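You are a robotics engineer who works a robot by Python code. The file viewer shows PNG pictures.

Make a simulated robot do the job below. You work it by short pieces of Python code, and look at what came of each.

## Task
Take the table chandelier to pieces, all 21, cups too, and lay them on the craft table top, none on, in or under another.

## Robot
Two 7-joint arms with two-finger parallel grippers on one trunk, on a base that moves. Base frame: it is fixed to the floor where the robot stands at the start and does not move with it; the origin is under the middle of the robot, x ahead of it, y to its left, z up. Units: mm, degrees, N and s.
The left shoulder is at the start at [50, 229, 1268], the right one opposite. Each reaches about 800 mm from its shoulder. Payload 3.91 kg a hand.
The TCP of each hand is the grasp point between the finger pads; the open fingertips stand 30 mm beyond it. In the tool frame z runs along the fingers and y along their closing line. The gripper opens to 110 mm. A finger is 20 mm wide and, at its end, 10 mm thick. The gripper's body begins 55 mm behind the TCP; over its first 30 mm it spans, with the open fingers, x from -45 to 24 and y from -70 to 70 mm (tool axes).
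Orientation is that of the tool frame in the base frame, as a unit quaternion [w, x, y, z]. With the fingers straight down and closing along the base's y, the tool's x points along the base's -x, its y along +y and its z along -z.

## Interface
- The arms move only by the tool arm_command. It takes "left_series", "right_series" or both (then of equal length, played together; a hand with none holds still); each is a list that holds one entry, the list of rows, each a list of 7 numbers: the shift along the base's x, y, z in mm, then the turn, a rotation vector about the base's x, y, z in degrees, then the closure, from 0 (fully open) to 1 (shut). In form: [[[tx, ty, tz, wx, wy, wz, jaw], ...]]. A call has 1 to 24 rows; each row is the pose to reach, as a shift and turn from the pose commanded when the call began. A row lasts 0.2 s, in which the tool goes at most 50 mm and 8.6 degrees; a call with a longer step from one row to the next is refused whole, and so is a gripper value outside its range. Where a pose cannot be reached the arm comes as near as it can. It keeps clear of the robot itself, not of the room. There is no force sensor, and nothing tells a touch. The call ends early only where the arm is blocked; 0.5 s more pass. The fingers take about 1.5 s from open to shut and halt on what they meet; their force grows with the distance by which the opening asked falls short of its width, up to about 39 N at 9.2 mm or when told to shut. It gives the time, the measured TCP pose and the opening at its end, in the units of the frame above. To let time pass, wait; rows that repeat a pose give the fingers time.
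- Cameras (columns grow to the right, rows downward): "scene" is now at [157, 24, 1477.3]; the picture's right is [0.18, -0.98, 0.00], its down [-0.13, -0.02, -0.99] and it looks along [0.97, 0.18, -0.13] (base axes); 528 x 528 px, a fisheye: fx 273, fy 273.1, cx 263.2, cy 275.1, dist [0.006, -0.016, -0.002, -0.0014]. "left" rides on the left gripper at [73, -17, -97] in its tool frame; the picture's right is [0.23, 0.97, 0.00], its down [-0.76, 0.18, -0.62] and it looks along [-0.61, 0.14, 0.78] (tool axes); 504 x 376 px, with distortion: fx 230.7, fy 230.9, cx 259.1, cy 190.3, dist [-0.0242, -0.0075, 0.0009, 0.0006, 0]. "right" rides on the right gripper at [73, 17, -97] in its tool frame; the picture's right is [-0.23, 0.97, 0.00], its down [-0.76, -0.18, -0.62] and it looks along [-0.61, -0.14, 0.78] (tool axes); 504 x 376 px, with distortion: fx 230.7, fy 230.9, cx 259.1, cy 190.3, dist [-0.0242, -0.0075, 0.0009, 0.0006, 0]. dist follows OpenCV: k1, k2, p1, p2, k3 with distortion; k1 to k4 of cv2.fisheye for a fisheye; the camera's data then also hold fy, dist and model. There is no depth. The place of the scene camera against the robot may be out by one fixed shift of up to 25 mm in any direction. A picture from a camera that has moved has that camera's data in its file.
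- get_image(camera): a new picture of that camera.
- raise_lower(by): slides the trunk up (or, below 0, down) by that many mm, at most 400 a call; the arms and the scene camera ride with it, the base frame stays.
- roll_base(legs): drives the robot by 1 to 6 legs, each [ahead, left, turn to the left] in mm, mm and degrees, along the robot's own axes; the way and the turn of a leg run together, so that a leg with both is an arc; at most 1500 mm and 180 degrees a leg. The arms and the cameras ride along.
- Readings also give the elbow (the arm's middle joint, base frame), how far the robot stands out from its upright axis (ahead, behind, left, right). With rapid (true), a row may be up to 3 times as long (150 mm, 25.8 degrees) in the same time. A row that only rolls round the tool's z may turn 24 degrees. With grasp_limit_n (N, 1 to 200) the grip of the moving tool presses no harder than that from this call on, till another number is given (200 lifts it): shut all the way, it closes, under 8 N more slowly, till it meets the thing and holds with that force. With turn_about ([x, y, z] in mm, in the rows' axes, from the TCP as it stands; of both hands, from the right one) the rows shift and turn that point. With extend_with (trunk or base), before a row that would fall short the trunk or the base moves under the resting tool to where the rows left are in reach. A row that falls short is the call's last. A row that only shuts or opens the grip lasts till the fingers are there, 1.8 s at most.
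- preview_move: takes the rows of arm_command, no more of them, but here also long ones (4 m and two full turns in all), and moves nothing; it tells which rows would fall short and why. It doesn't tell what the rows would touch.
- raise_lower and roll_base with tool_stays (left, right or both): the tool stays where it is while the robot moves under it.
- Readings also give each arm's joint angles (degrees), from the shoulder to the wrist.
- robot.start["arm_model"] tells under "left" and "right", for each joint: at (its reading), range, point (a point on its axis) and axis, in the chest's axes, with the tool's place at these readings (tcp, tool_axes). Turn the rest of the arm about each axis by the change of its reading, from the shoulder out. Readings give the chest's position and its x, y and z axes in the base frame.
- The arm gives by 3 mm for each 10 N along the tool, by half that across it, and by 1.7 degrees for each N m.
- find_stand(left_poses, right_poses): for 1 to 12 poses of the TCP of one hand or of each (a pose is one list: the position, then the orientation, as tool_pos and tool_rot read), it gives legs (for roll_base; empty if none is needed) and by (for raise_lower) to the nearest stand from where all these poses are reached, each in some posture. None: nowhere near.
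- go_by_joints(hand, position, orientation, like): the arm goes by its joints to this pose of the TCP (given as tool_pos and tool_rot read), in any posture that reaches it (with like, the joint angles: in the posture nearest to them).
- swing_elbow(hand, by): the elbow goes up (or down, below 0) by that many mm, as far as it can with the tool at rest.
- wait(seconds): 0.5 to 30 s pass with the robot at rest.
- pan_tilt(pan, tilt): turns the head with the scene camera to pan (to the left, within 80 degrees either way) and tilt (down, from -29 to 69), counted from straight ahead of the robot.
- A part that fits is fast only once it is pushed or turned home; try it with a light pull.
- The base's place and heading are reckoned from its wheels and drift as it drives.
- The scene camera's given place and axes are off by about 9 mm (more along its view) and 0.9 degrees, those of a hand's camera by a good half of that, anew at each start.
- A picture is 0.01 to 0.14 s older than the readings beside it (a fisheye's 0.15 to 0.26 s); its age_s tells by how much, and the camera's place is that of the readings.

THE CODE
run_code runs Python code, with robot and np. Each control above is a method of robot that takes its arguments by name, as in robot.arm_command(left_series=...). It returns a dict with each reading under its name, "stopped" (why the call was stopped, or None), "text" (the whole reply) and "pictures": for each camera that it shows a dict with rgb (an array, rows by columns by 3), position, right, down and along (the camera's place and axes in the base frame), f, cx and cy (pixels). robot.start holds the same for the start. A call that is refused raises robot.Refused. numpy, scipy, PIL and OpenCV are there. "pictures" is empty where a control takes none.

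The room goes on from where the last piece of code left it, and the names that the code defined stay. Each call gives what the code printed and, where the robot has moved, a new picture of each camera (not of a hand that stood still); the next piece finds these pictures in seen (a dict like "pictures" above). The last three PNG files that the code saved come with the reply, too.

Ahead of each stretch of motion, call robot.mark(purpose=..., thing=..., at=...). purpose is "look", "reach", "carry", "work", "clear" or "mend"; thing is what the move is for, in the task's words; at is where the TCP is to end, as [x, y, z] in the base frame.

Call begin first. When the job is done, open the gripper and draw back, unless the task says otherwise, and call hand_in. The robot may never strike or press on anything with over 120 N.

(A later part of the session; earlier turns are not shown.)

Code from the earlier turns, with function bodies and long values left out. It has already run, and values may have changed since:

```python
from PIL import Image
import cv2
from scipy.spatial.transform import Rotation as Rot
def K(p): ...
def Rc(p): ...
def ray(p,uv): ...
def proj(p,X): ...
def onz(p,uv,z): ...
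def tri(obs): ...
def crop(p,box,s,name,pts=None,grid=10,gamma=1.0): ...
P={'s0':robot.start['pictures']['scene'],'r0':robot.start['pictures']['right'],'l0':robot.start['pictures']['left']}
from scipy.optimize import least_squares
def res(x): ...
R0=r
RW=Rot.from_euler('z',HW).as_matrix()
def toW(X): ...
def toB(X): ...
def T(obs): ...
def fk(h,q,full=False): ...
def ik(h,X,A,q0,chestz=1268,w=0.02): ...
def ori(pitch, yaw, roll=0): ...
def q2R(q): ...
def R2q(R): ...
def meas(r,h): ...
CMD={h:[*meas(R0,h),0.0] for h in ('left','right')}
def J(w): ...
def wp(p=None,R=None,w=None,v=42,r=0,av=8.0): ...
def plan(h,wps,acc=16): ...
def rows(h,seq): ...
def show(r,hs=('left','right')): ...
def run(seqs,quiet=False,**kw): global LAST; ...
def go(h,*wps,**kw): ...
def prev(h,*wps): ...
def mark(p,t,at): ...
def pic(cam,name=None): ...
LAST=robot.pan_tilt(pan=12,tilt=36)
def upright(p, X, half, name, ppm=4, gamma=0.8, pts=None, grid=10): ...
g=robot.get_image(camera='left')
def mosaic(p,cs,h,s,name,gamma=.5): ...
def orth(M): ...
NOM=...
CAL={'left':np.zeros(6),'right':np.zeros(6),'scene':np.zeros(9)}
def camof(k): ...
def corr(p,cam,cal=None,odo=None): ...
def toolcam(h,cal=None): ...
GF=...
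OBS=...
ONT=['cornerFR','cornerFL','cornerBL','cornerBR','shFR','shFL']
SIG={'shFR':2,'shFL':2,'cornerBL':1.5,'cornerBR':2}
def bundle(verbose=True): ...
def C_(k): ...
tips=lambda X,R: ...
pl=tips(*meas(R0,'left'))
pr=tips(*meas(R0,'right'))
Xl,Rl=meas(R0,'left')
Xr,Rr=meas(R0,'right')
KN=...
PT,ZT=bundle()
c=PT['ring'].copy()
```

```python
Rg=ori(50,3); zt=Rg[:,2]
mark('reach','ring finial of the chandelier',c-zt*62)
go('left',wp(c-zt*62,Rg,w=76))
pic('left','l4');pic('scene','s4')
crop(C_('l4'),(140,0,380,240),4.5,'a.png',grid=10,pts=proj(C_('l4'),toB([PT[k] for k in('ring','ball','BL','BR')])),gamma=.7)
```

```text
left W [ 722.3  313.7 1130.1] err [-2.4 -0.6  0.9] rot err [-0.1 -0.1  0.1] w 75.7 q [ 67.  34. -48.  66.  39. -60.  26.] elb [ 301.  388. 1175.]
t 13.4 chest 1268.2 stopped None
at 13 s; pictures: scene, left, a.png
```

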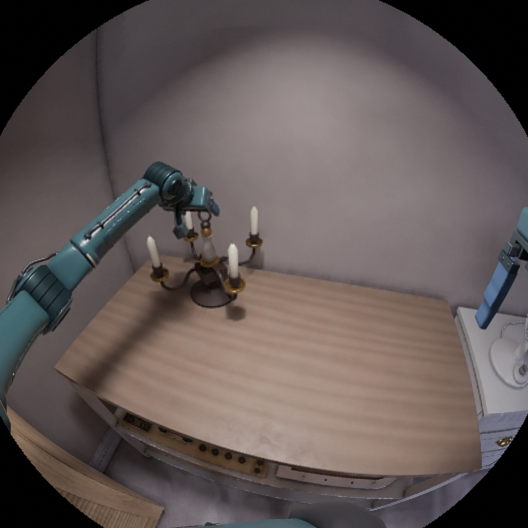

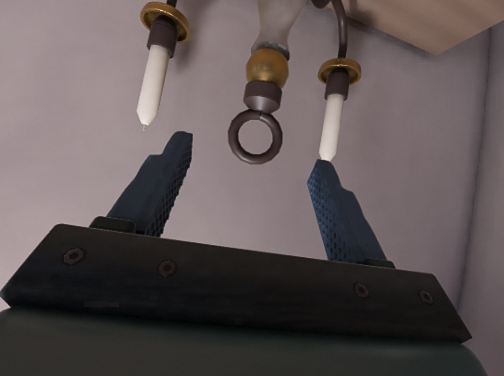

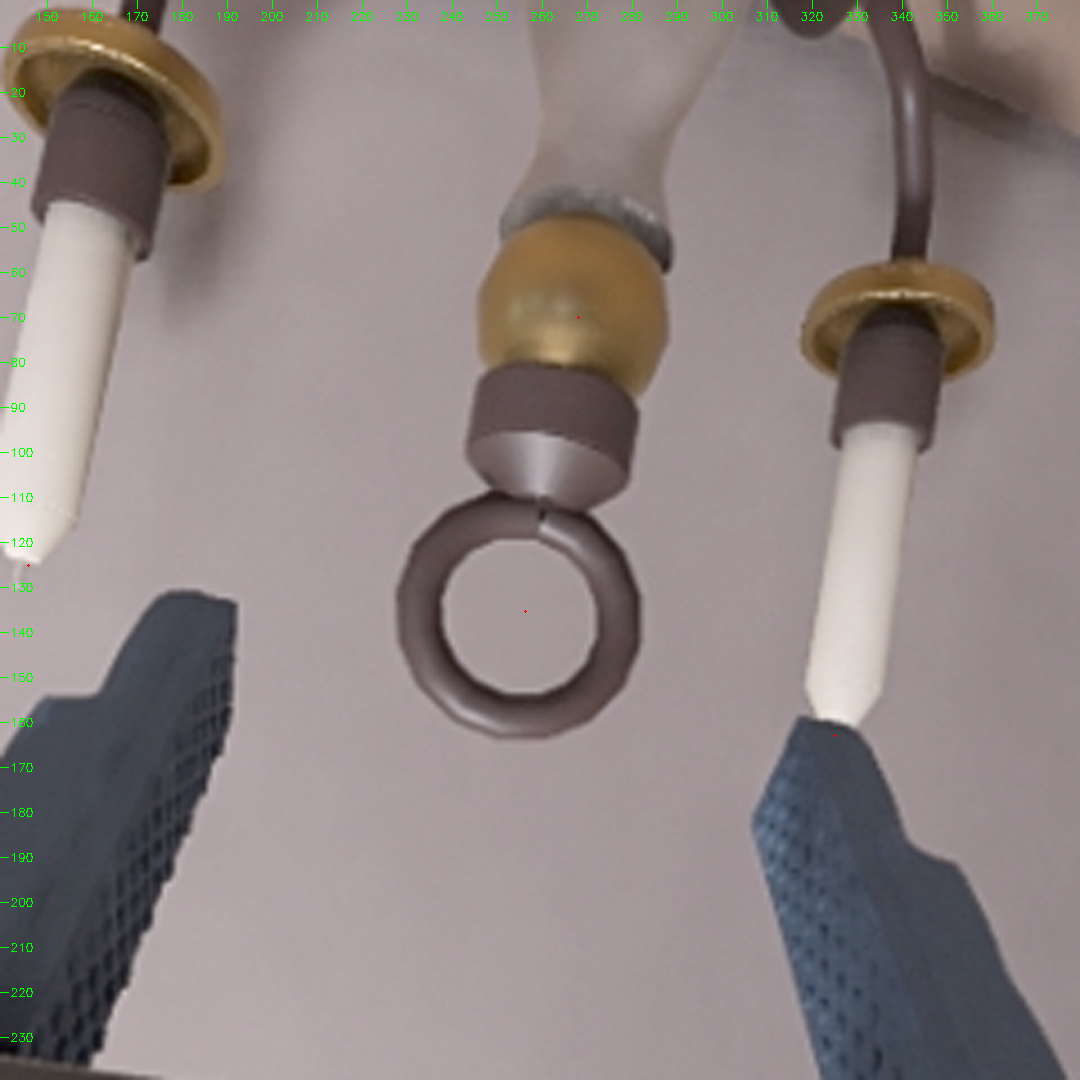

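```python
OBS['ring'].append(('l4',(254.8,136.3))); OBS['ball'].append(('l4',(266.7,70.5))); OBS['BR'].append(('l4',(144.2,124.3)))
OBS['cornerBL'].append(('l4',(435,54)))
PT,ZT=bundle(); c=PT['ring'].copy()
upright(C_('l4'),[c[0],c[1],1060],(40,60,60),'a.png',ppm=8,gamma=.6);
```

```text
{'left': array([ 2.44, -2.64,  1.84, -0.64,  0.36,  0.38]), 'right': array([ 0.43,  0.89, 14.98, -0.35, -0.09,  0.02]), 'scene': array([  3.35,   0.3 ,  10.14,  -0.7 ,   0.23,  -0.13,  -4.7 ,  -0.34, -20.32])} 
odo [ 0.06 -2.78  0.26] grip [ 23.43  24.98  45.51 -63.95  29.17   9.41  55.35] table 814.3540644201164 3.6513121517665414 cost 19.703371591922007 176
ring [ 772.4  315.9 1090. ] [4.2 1.2 1.4]
BL [ 890.1  432.8 1074.1] [7.7 1.4 2.5]
BR [ 888.1  204.  1074.8] [3.  2.  1.4]
FR [ 661.4  201.1 1077.2] [8.1 1.6 4.3]
ball [ 773.4  316.3 1038.5] [3.7 1.1 2.1]
cornerFR [ 272.2 -473.8  814.3] [1.9 2.6 3.7]
cornerFL [333.5 681.  814.3] [4.6 4.  3.7]
cornerBL [950.5 652.4 814.3] [7.2 3.  3.7]
cornerBR [ 893.2 -507.8  814.4] [7.8 9.1 3.7]
shFR [700.6 220.8 814.4] [6.2 2.9 3.7]
shFL [694.2 481.  814.4] [5.5 2.8 3.7]
big []
at 13 s; pictures: a.png
```

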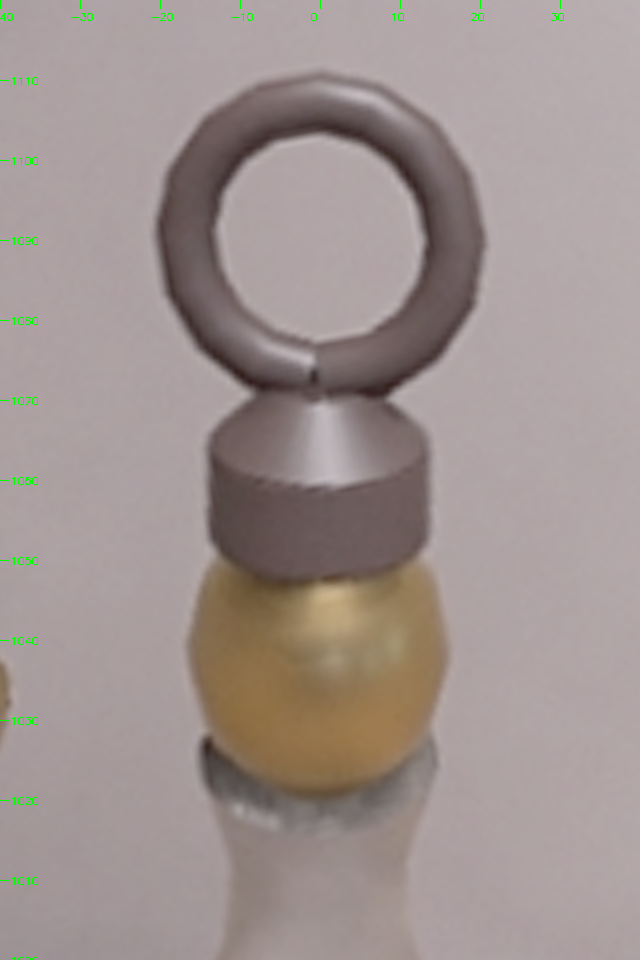

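```python
def grip(h,w=0,**kw):
    p,R,j=CMD[h]; return run({h:[[p,R,J(w)]]},**kw)
g=c+[0,0,.5]-zt*5
mark('reach','ring finial of the chandelier',g)
go('left',wp(g,Rg,w=58,v=22))
grip('left',0)
pic('left','l5');pic('scene','s5')
mark('work','ring finial of the chandelier',g+[0,0,10])
go('left',wp(g+[0,0,10],v=4))
pic('left','l6');pic('scene','s6')
a=upright(C_('l5'),[c[0],c[1],1060],(50,60,60),None,ppm=5,gamma=.6);b=upright(C_('l6'),[c[0],c[1],1060],(50,60,60),None,ppm=5,gamma=.6)
Image.fromarray(np.hstack([a,b])).save('a.png')
a=upright(C_('s5'),[c[0],c[1],950],(170,190,180),None,ppm=1.7,gamma=.7,grid=20);b=upright(C_('s6'),[c[0],c[1],950],(170,190,180),None,ppm=1.7,gamma=.7,grid=20)
Image.fromarray(np.hstack([a,b])).save('b.png')
```

```text
left W [ 768.   315.4 1094. ] err [-0.6 -0.3  0.3] rot err [-0.2  0.2  0.1] w 57.7 q [ 70.  25. -48.  44.  40. -50.  17.] elb [ 326.  342. 1188.]
t 14.7 chest 1268.2 stopped None
left W [ 767.   317.1 1094. ] err [-1.6  1.4  0.3] rot err [-0.1  0.1  0.1] w 41.2 q [ 70.  25. -48.  44.  40. -50.  17.] elb [ 324.  345. 1184.]
t 15.8 chest 1268.2 stopped None
left W [ 767.1  317.  1094.1] err [-1.5  1.3 -9.6] rot err [-0.1  1.   0.2] w 41.2 q [ 71.  25. -48.  44.  40. -51.  17.] elb [ 323.  343. 1185.]
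t 16.7 chest 1268.7 stopped None
at 17 s; pictures: scene, left, a.png, b.png
```

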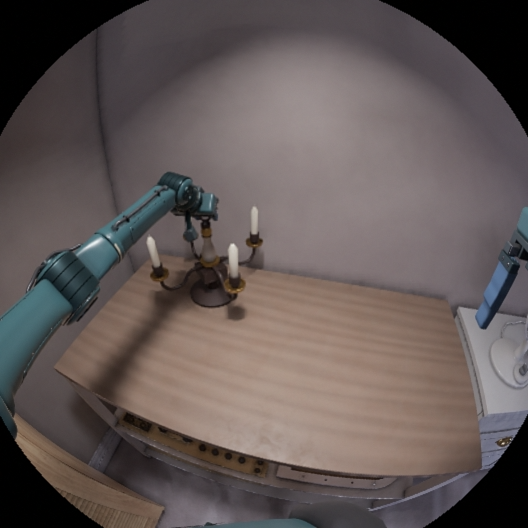

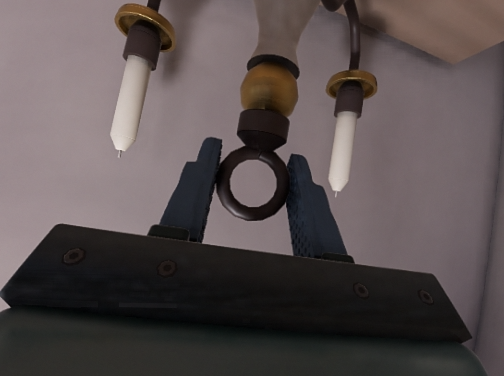

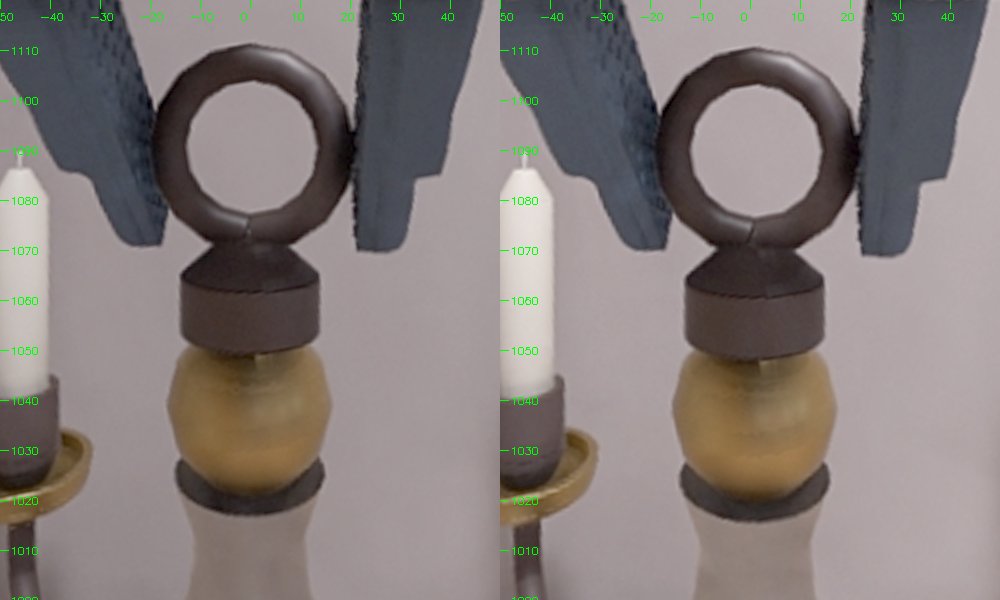

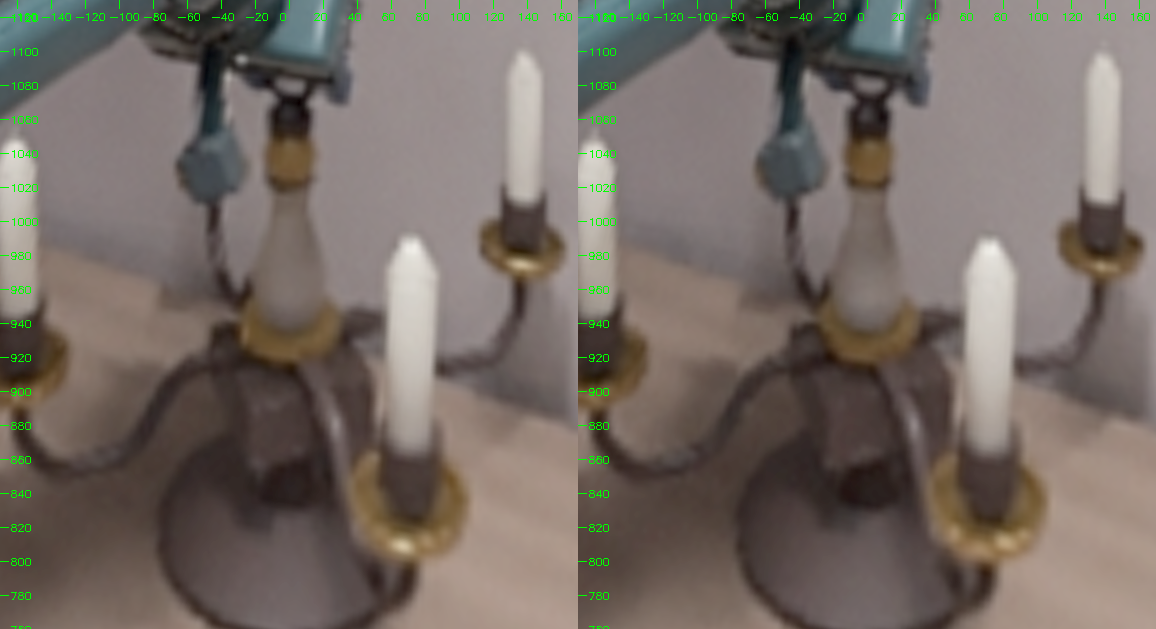

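```python
mark('carry','table chandelier',g+[0,0,22])
go('left',wp(g+[0,0,22],v=4))
pic('left','l7');pic('scene','s7')
a=upright(C_('l5'),[c[0],c[1],1060],(50,60,60),None,ppm=5,gamma=.6);b=upright(C_('l7'),[c[0],c[1],1060],(50,60,60),None,ppm=5,gamma=.6)
Image.fromarray(np.hstack([a,b])).save('a.png')
a=upright(C_('s5'),[c[0],c[1],950],(170,220,180),None,ppm=1.7,gamma=.7,grid=20);b=upright(C_('s7'),[c[0],c[1],950],(170,220,180),None,ppm=1.7,gamma=.7,grid=20)
Image.fromarray(np.hstack([a,b])).save('b.png')
```

```text
left W [ 768.2  316.1 1124.4] err [-0.3  0.4  8.7] rot err [ 0.1 -0.8 -0.1] w 21.0 q [ 72.  25. -47.  45.  40. -52.  16.] elb [ 329.  347. 1198.]
t 18.1 chest 1267.6 stopped None
at 18 s; pictures: scene, left, a.png, b.png
```

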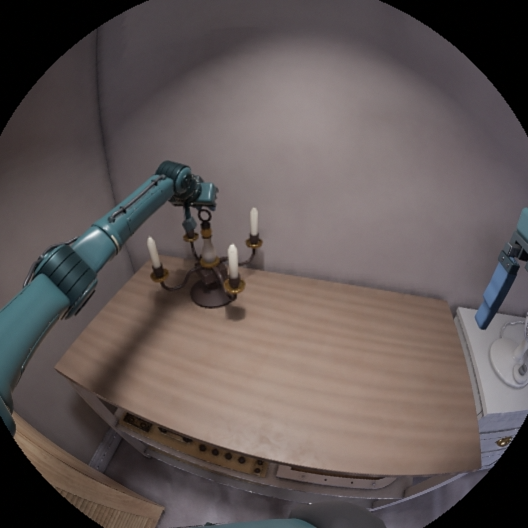

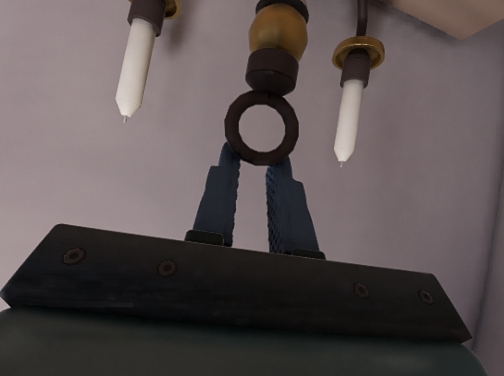

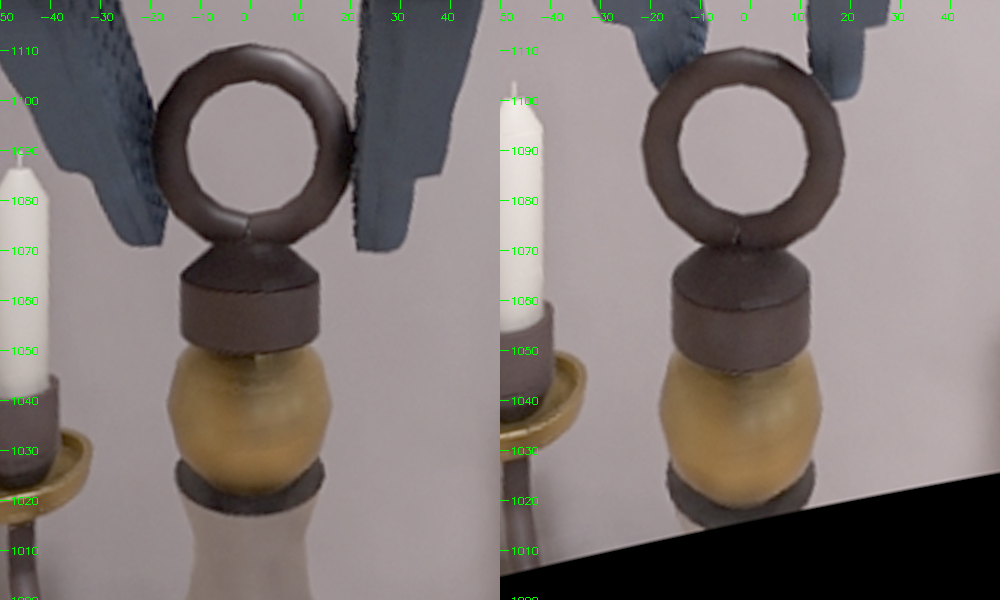

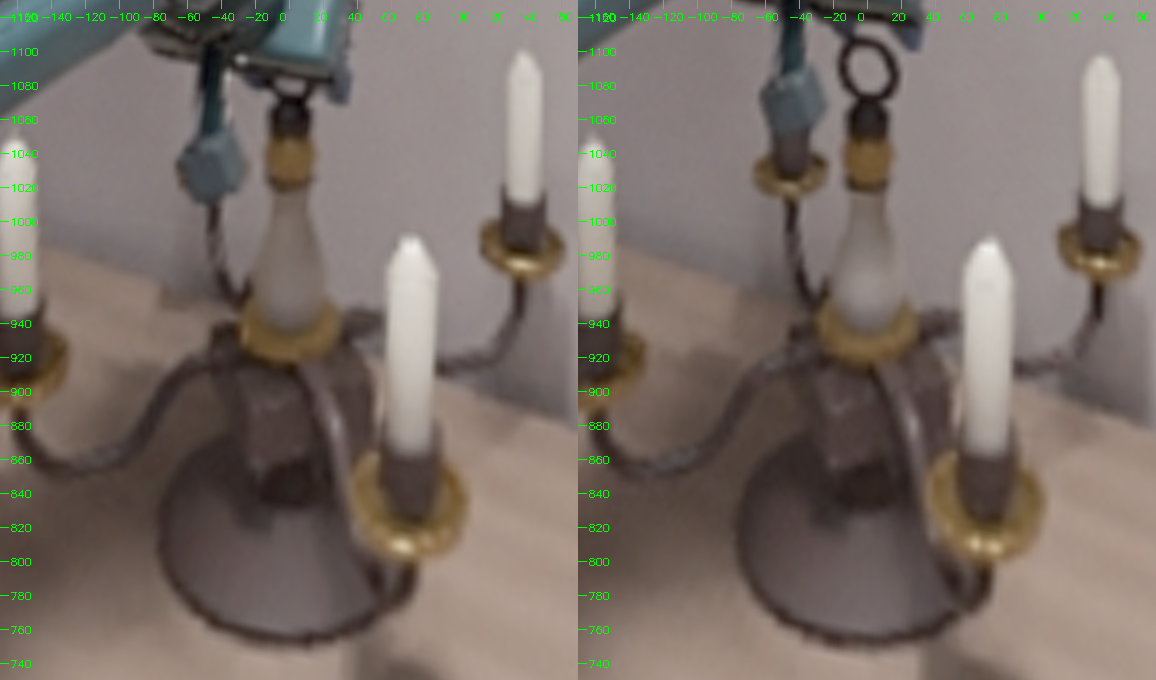

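```python
def pose(X,R): return [*map(float,toB(X)),*map(float,R2q(RW@R))]
def fs(L=None,Rr=None):
    kw={}
    if L: kw['left_poses']=[pose(*a) for a in L]
    if Rr: kw['right_poses']=[pose(*a) for a in Rr]
    r=robot.find_stand(**kw); print(r['text'])
print(LAST['text'])
cx,cy=772.5,316
for name,L in [('finial',[([cx,cy,1095],ori(0,0))]),
   ('far 30',[([cx,cy,1095],ori(0,0)),([888,432,1060],ori(30,20)),([888,432,955],ori(30,20)),([888,204,955],ori(30,0))]),
   ('far 45',[([cx,cy,1095],ori(0,0)),([888,432,1060],ori(45,20)),([888,432,955],ori(45,20)),([888,204,955],ori(45,0))]),
   ('far 0',[([cx,cy,1095],ori(0,0)),([888,432,955],ori(0,20)),([888,204,955],ori(0,0))])]:
    print(name); fs(L=L); fs(Rr=L)
```

```text
time: 18.1
left_tool_pos: [1062.0, -153.0, 1124.4]
left_tool_rot: [0.422, 0.166, 0.888, -0.078]
left_width: 21.0
left_joint angles: [72.5, 25.0, -47.2, 45.2, 40.4, -52.3, 16.4]
left_elbow: [673.2, 53.7, 1197.6]
right_tool_pos: [447.4, -484.9, 1244.1]
right_tool_rot: [0.0, 0.209, 0.978, 0.0]
right_width: 110.1
right_joint angles: [-31.2, 125.0, 54.9, 120.8, 124.2, -89.1, 55.4]
right_elbow: [185.5, -628.8, 1425.3]
left joints allow a turn about the tool's z of: [200.0, -200.0]
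trunk travel left (down, up): [-488.0, 15.0]
robot x, y, heading: [230.0, -132.7, -24.0]
stands out: [799.0, 295.0, 416.0, 544.0]
chest position: [230.2, -129.8, 1267.6]
chest axes: [[0.9136, -0.4066, 0.001], [0.4066, 0.9136, 0.0003], [-0.001, 0.0001, 1.0]]
head pan, tilt: [12.0, 36.1]
finial
legs: None
by: None
legs: None
by: None
far 30
legs: None
by: None
legs: None
by: None
far 45
legs: None
by: None
legs: None
by: None
far 0
legs: None
by: None
legs: None
by: None
at 18 s; pictures: scene, left
```

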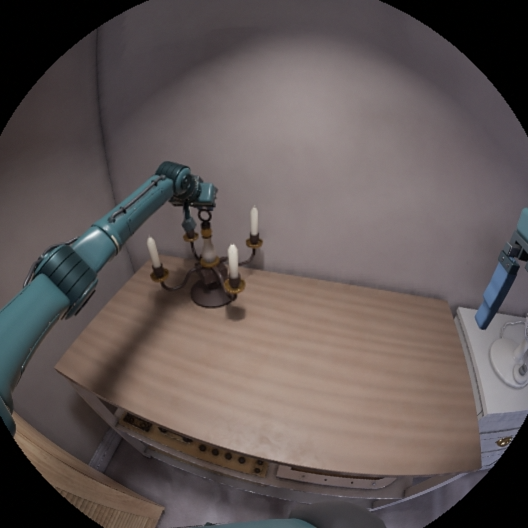

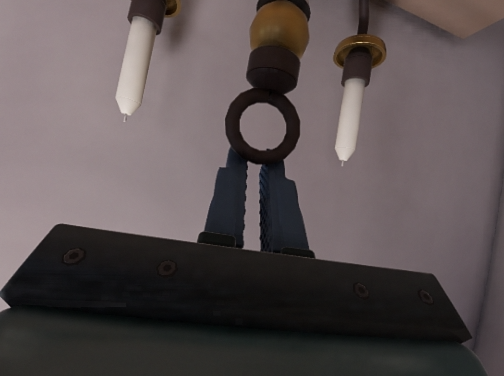

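```python
def fs2(h,L):
    r=robot.find_stand(**{h+'_poses':[pose(*a) for a in L]}); return r.get('legs'),r.get('by')
for x in (640,670,700,730,760):
    for y in (316,100):
        print(x,y,fs2('left',[([x,y,1095],ori(0,0))]),fs2('right',[([x,y,1095],ori(0,0))]))
for pit in (10,20,30,45): print(pit,fs2('left',[([cx,cy,1095],ori(pit,10))]))
for pit in (45,60,75,90): print('far',pit,fs2('left',[([888,432,1040],ori(pit,15))]))
```

```text
640 316 ([[-75.0, 150.0, 0.0], [0.0, 0.0, -60.0]], 0.0) ([[-75.0, 150.0, 0.0], [0.0, 0.0, 90.0]], 0.0)
640 100 ([[-75.0, 0.0, 0.0], [0.0, 0.0, -60.0]], 0.0) ([[-75.0, 150.0, 0.0], [0.0, 0.0, 60.0]], 0.0)
670 316 ([[-75.0, 150.0, 0.0], [0.0, 0.0, -60.0]], 0.0) ([[-75.0, 150.0, 0.0], [0.0, 0.0, 90.0]], 0.0)
670 100 ([[-75.0, 0.0, 0.0], [0.0, 0.0, -60.0]], 0.0) ([[-75.0, 150.0, 0.0], [0.0, 0.0, 60.0]], 0.0)
700 316 ([[-75.0, 150.0, 0.0], [0.0, 0.0, -60.0]], 0.0) ([[-75.0, 150.0, 0.0], [0.0, 0.0, 90.0]], 0.0)
700 100 ([[-75.0, 0.0, 0.0], [0.0, 0.0, -60.0]], 0.0) ([[-75.0, 150.0, 0.0], [0.0, 0.0, 60.0]], 0.0)
730 316 (None, None) (None, None)
730 100 ([[-75.0, 150.0, 0.0], [0.0, 0.0, -90.0]], 0.0) ([[-75.0, 0.0, 0.0], [0.0, 0.0, 90.0]], 0.0)
760 316 (None, None) (None, None)
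760 100 (None, None) (None, None)
10 (None, None)
20 ([[-75.0, 150.0, 0.0], [0.0, 0.0, -60.0]], 0.0)
30 ([[-75.0, 150.0, 0.0], [0.0, 0.0, -60.0]], 0.0)
45 ([[-75.0, 150.0, 0.0], [0.0, 0.0, -60.0]], 0.0)
far 45 (None, None)
far 60 (None, None)
far 75 (None, None)
far 90 ([[-75.0, 150.0, 0.0], [0.0, 0.0, -60.0]], -200.0)
at 18 s; pictures: scene
```

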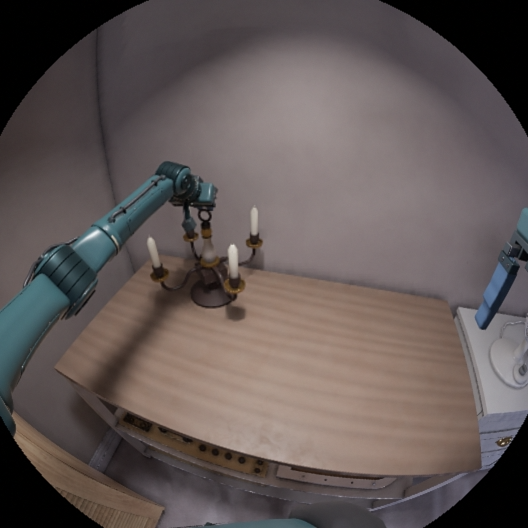

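```python
def roll(legs,**kw):
    global LAST
    a=LAST['robot x, y, heading']; r=robot.roll_base(legs=legs,**kw); b=r['robot x, y, heading']; LAST=r
    Q=Rot.from_euler('z',b[2]-a[2],degrees=True).as_matrix()
    for h in CMD:
        p=toW(Q@(toB(CMD[h][0])-[a[0],a[1],0])+[b[0],b[1],0]); m=meas(r,h)
        CMD[h][0]=(p+m[0])/2 if np.linalg.norm(p-m[0])<4 else m[0]; CMD[h][1]=Q@CMD[h][1]
    show(r); print('base W',toW([b[0],b[1],0]),b[2]); return r
mark('clear','ring finial of the chandelier',[640,311,1165])
p0=CMD['left'][0]
go('left',wp(p0+[-4,0,22],w=35,v=12,r=12),wp([640,311,1165],ori(30,5),w=60))
mark('reach','near right candle',[628,201,1165])
roll([[-12,-110,0]])
pic('left','l8');pic('scene','s8');
```

```text
left W [ 636.4  309.2 1165.1] err [-3.6 -1.8  0.1] rot err [ 0.1 -0.2 -0. ] w 60.2 q [ 71.  38. -46.  78.  50. -91.  29.] elb [ 289.  409. 1201.]
t 20.0 chest 1269.1 stopped None
left W [ 626.6  196.7 1164.2] err [0. 0. 0.] rot err [ 0.  -0.1 -0.2] w 60.2 q [ 71.  38. -46.  77.  51. -91.  29.] elb [ 281.  297. 1201.]
right W [ 330.7 -348.3 1241.9] err [-0.4 -0.9 -0.5] rot err [-0.1 -0.1  0. ] w 110.1 q [-31. 125.  55. 121. 124. -89.  55.] elb [ 147. -586. 1426.]
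t 21.8 chest 1269.6 stopped None
base W [ -11.3 -112.8    0. ] -24.0
at 22 s; pictures: scene, right, left
```

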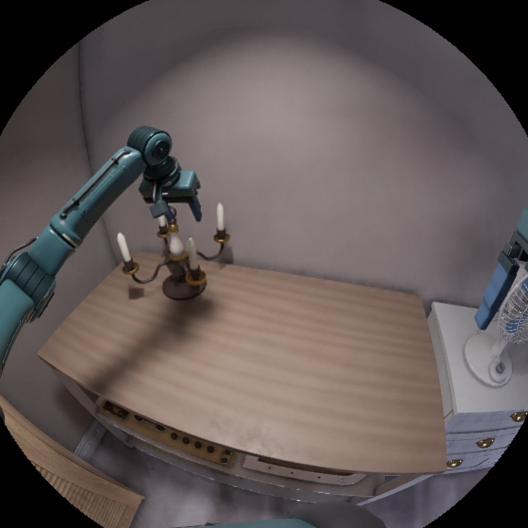

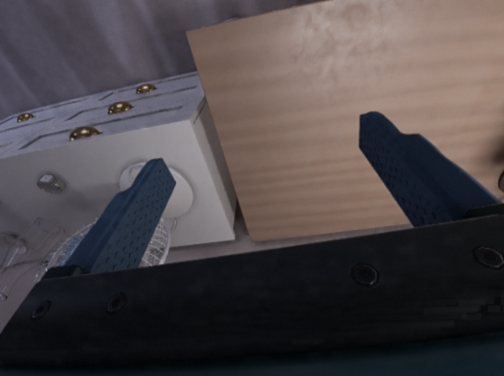

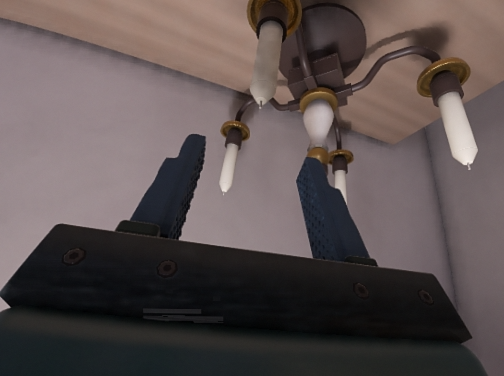

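```python
crop(C_('l8'),(210,0,380,170),6.5,'a.png',grid=10,pts=proj(C_('l8'),toB([PT[k] for k in('ring','ball','BL','BR','FR')])),gamma=.6)
crop(C_('s8'),(105,190,245,310),8,'b.png',grid=10,pts=proj(C_('s8'),toB([PT[k] for k in('ring','ball','BL','BR','FR')])),gamma=.7)
crop(C_('l8'),(380,30,504,190),6,'c.png',grid=10,gamma=.6)
```

```text
at 22 s; pictures: a.png, b.png, c.png
```

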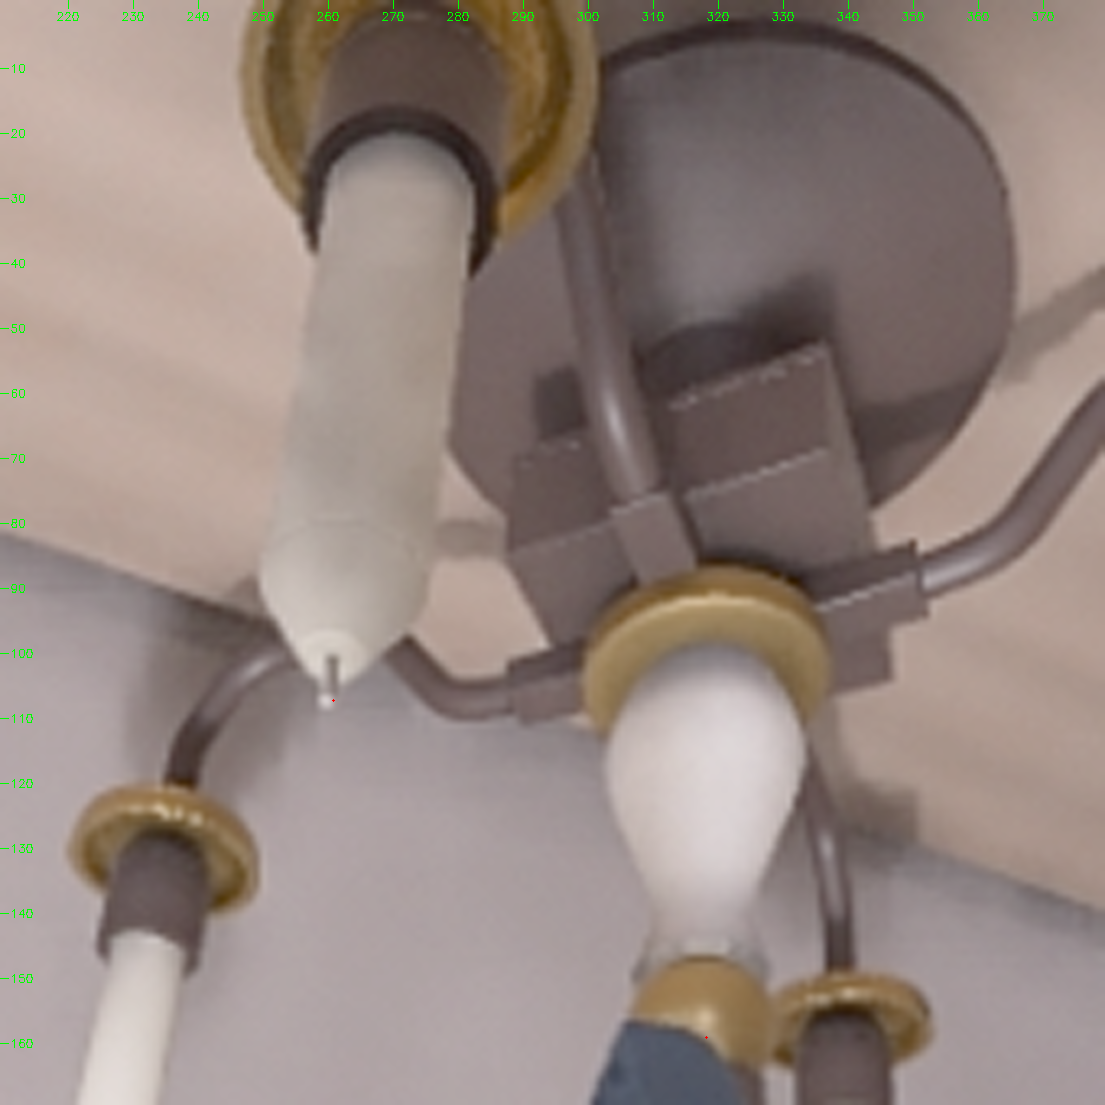

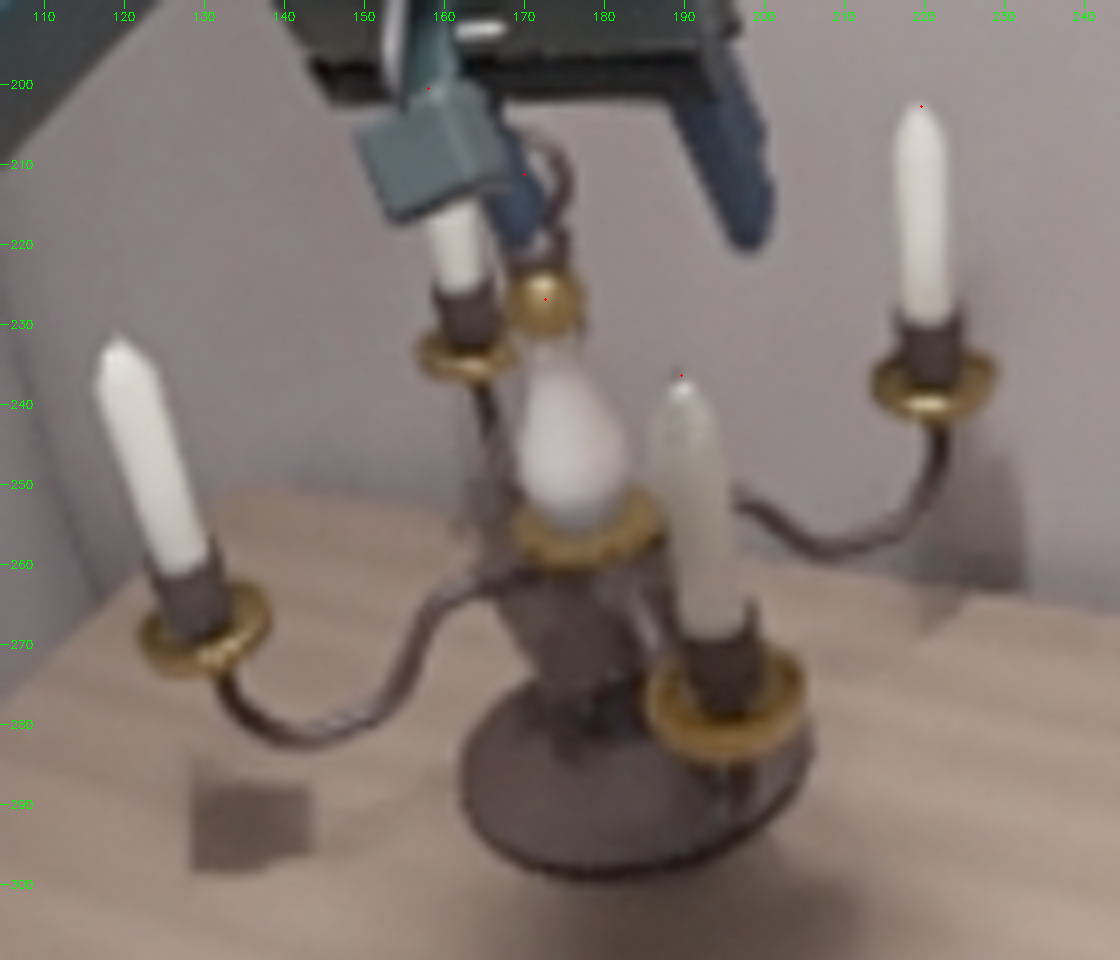

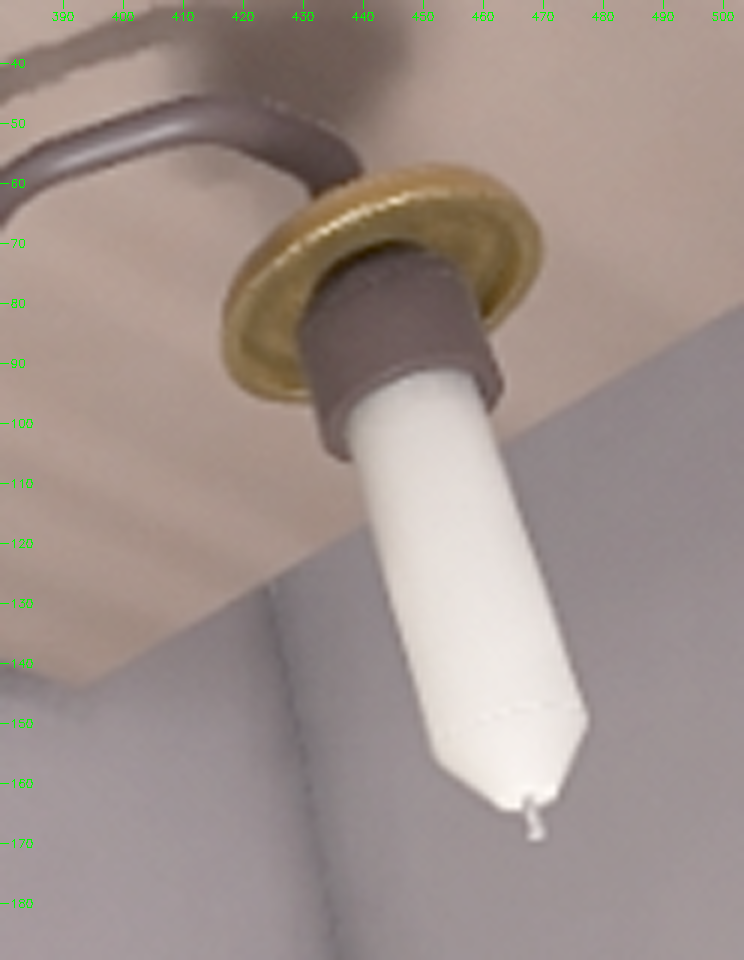

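```python
OBS['FR']=[('s3',(232,243.7)),('l8',(260.3,101)),('s8',(189.7,237.3))]
OBS['FL']=[('s1',(186.6,190.4)),('s2',(26,277)),('l8',(467.4,162)),('s8',(119,232))]
OBS['BR'].append(('s8',(219.5,202.5))); OBS['ball'].append(('s8',(172.6,227)))
OBS['hubNt']=[('l3',(249.7,79.3)),('l8',(337.5,68.7))];OBS['hubNb']=[('l3',(252.5,59.7)),('l8',(336.5,52.3))]
OBS['hubRt']=[('l3',(211.5,91.5)),('l8',(287.2,85))];OBS['hubLt']=[('l3',(275,106.5)),('l8',(346.8,103.7))]
OBS['cornerBL'].append(('l8',(393,143.7)))
PT,ZT=bundle()
def circ(c,r,n=48): a=np.linspace(0,2*np.pi,n,endpoint=False); return np.array(c,float)+np.c_[r*np.cos(a),r*np.sin(a),0*a]
def fitcirc(obs,x0,fix={}):
    # obs: (picture, pixels on a level circle) -> x,y,z,r
    def f(x):
        o=[]
        for k,uv in obs:
            p=C_(k); X=toW(onz(p,np.array(uv,float),x[2])).reshape(-1,3); o+=list(np.hypot(X[:,0]-x[0],X[:,1]-x[1])-x[3])
        return np.r_[o,[(x[i]-v)*20 for i,v in fix.items()]]
    s=least_squares(f,x0); return s.x,s.fun
print('foot',fitcirc([('l8',[(327,3),(303,8),(350,10.5),(362,22)]),('l3',[(246,2),(225,7),(270,7),(288,19)])],[772,316,814,80],{0:PT['ball'][0],1:PT['ball'][1]}))
```

```text
{'left': array([ 2.61, -1.76,  0.25, -0.58,  0.29,  0.47]), 'right': array([ 0.36,  1.74, 13.44, -0.31, -0.06,  0.01]), 'scene': array([  2.25,   1.72,  10.7 ,  -0.73,   0.2 ,  -0.17,  -4.67,  -1.74, -18.78])} 
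odo [ 0.32 -2.74  0.24] grip [ 23.64  25.03  45.62 -65.59  28.21   9.47  55.67] table 815.1100894733366 3.600511943700324 cost 27.71378652736266 204
ring [ 770.2  315.6 1090.8] [3.9 1.2 1.4]
BL [ 886.3  431.4 1075.1] [7.2 1.3 2.4]
BR [ 885.8  203.8 1075.4] [2.7 1.7 1.4]
FR [ 654.2  198.6 1077.9] [3.8 0.9 3.3]
ball [ 771.7  316.1 1039.1] [3.3 1.  1.9]
cornerFR [ 271.7 -473.9  815.1] [1.8 2.6 3.6]
cornerFL [332.1 679.4 815.1] [4.4 3.9 3.6]
cornerBL [948.6 651.5 815.1] [7.  2.9 3.6]
cornerBR [ 892.5 -507.3  815.1] [7.8 9.  3.6]
shFR [700.1 220.5 815.1] [6.2 2.8 3.6]
shFL [693.2 480.7 815.1] [5.5 2.8 3.6]
FL [ 655.5  424.6 1073.9] [3.6 2.3 2.1]
hubNt [718.9 315.9 921.7] [2.5 0.9 2.3]
hubNb [718.2 315.  889.8] [2.6 1.  2.6]
hubRt [773.3 262.4 922.2] [3.3 1.4 2.9]
hubLt [773.1 369.9 920.8] [3.7 1.1 2.9]
big []
foot (array([771.7, 316.1, 817.5,  77.6]), array([ 0.4,  1.7, -1.2, -0.1, -0.8, -1.3,  0. ,  1.3,  0. ,  0. ]))
at 22 s; pictures: none, as the robot has not moved
```

```python
Rg=ori(30,5); g=np.array([656,199.3,1044.])
mark('reach','near right candle',g)
go('left',wp(g-Rg[:,2]*55,Rg,w=50,r=20),wp(g,w=42,v=20))
pic('left','l9')
grip('left',0,grasp_limit_n=22)
pic('left','l10')
mark('work','near right candle',g+[0,0,42])
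go('left',wp(g+[0,0,42],v=8))
pic('left','l11');pic('scene','s11')
def ups(ks,X,half,name,ppm=4,gamma=.6,grid=10): Image.fromarray(np.hstack([upright(C_(k),X,half,None,ppm=ppm,gamma=gamma,grid=grid) for k in ks])).save(name)
ups(['l9','l10','l11','s11'],[656,199.3,1020],(40,100,110),'a.png')
```

```text
left W [ 655.6  198.5 1043.3] err [-0.4 -0.8 -0.7] rot err [ 0.1 -0.2 -0. ] w 41.6 q [ 62.  34. -48.  67.  45. -75.  26.] elb [ 279.  278. 1156.]
t 23.8 chest 1269.6 stopped None
left W [ 656.5  198.7 1041.6] err [ 0.5 -0.6 -2.4] rot err [ 0.4 -0.1  0.2] w 20.8 q [ 62.  34. -48.  66.  45. -75.  26.] elb [ 279.  278. 1156.]
t 25.1 chest 1269.6 stopped None
left W [ 655.2  197.9 1087.1] err [-0.8 -1.4  1.1] rot err [ 0.1 -0.2  0.1] w 20.8 q [ 65.  35. -46.  68.  46. -80.  26.] elb [ 287.  280. 1170.]
t 26.7 chest 1269.6 stopped None
at 27 s; pictures: scene, left, a.png
```

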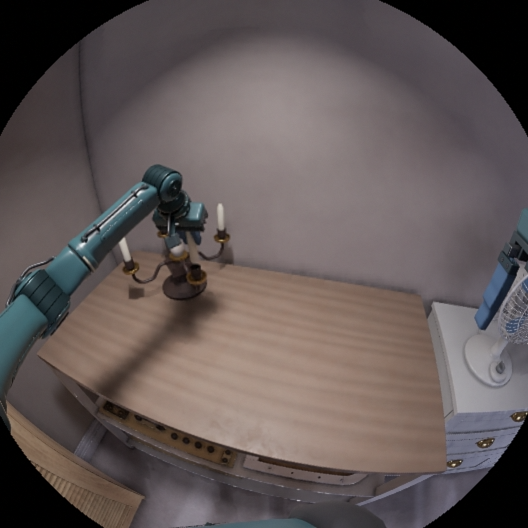

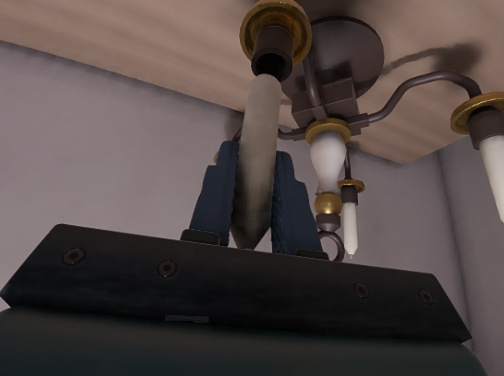

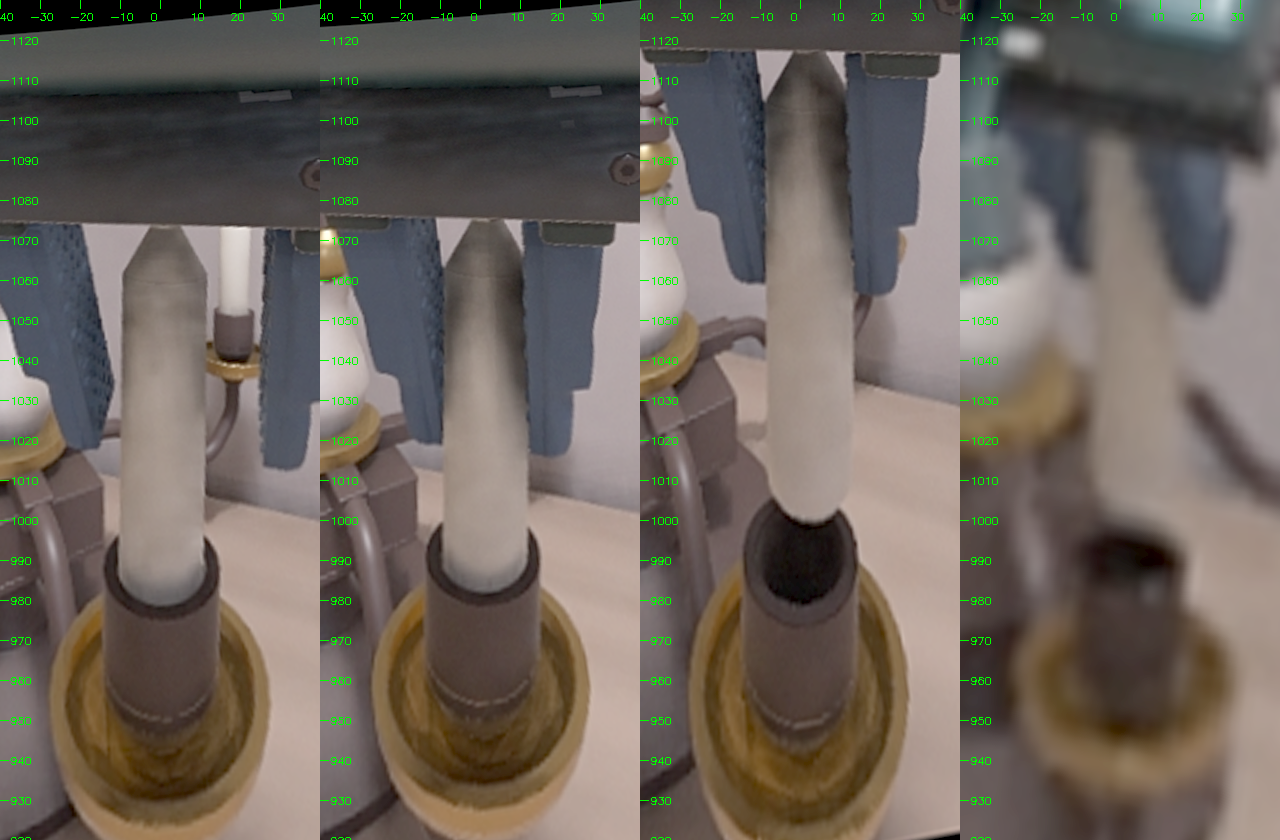

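```python
t_=np.array([485,517,815+75.5]); Rp=ori(30,36)
mark('carry','near right candle',t_)
go('left',wp([650,199,1096],v=15,r=10),wp([520,300,1080],ori(30,18),r=80),wp(t_+[0,0,60],Rp,r=40),wp(t_+[0,0,8],v=18))
pic('left','l12');pic('scene','s12')
ups(['l12','s12'],t_,(50,110,40),'a.png',ppm=5)
```

```text
left W [484.7 514.9 899.1] err [-0.3 -2.1  0.6] rot err [ 0.3  0.1 -0.4] w 20.7 q [ 31.  64. -40.  61.  56. -48.  33.] elb [ 129.  386. 1148.]
t 30.2 chest 1269.6 stopped None
at 30 s; pictures: scene, left, a.png
```

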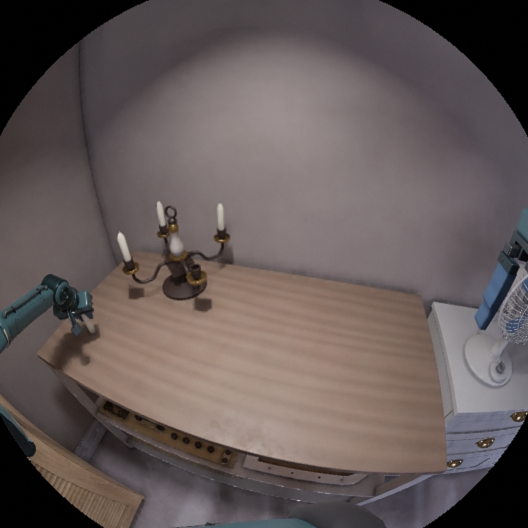

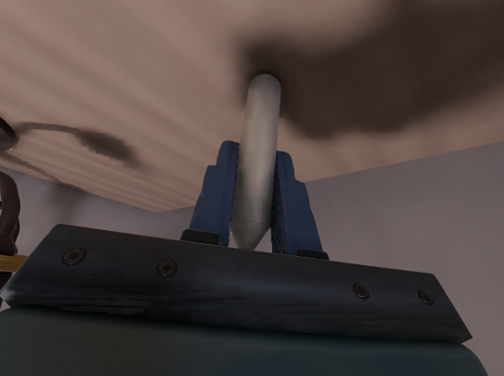

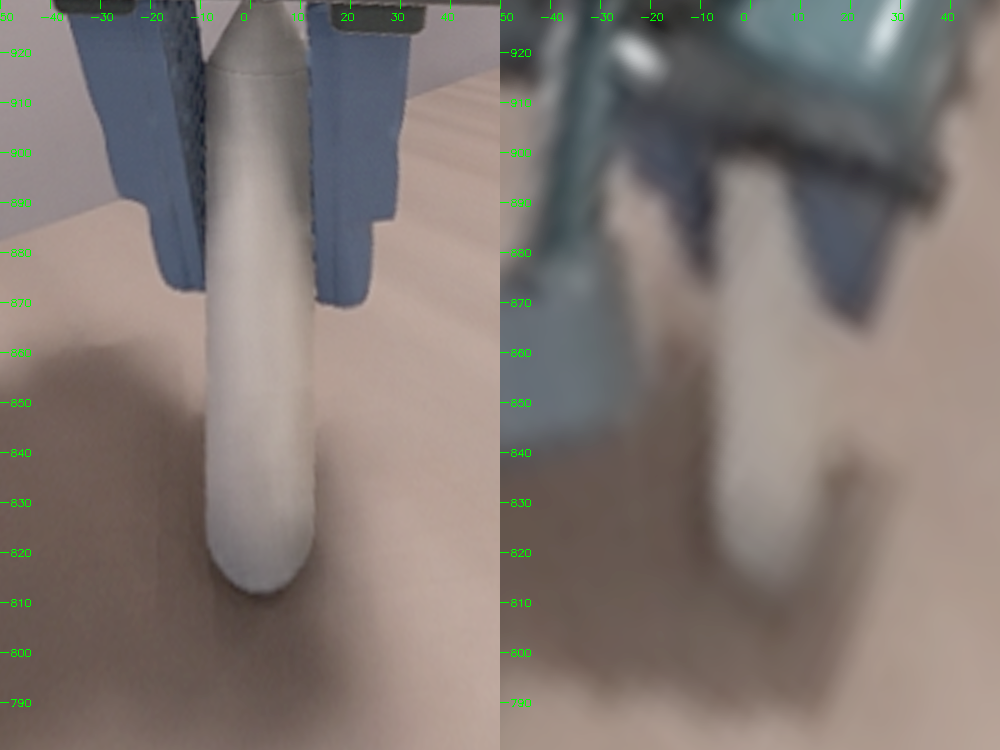

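```python
go('left',wp(t_+[0,0,-2],v=4))
pic('left','l13');pic('scene','s13')
ups(['l12','l13'],t_,(50,110,40),'a.png',ppm=5)
def flow(a,b,box):
    x0,y0,x1,y1=box; f=lambda p: cv2.cvtColor(p['rgb'],cv2.COLOR_RGB2GRAY)[y0:y1,x0:x1].astype(np.float32)
    return cv2.phaseCorrelate(f(P[a]),f(P[b]))
print(flow('l12','l13',(235,190,280,250)))
```

```text
left W [484.6 515.3 899. ] err [-0.4 -1.7 10.5] rot err [-0.  -0.2 -0.4] w 20.8 q [ 31.  63. -40.  61.  56. -48.  33.] elb [ 131.  386. 1147.]
t 31.0 chest 1270.3 stopped None
((0.6771392390350002, -0.11245967565371373), 0.9894109893728186)
at 31 s; pictures: scene, a.png
```

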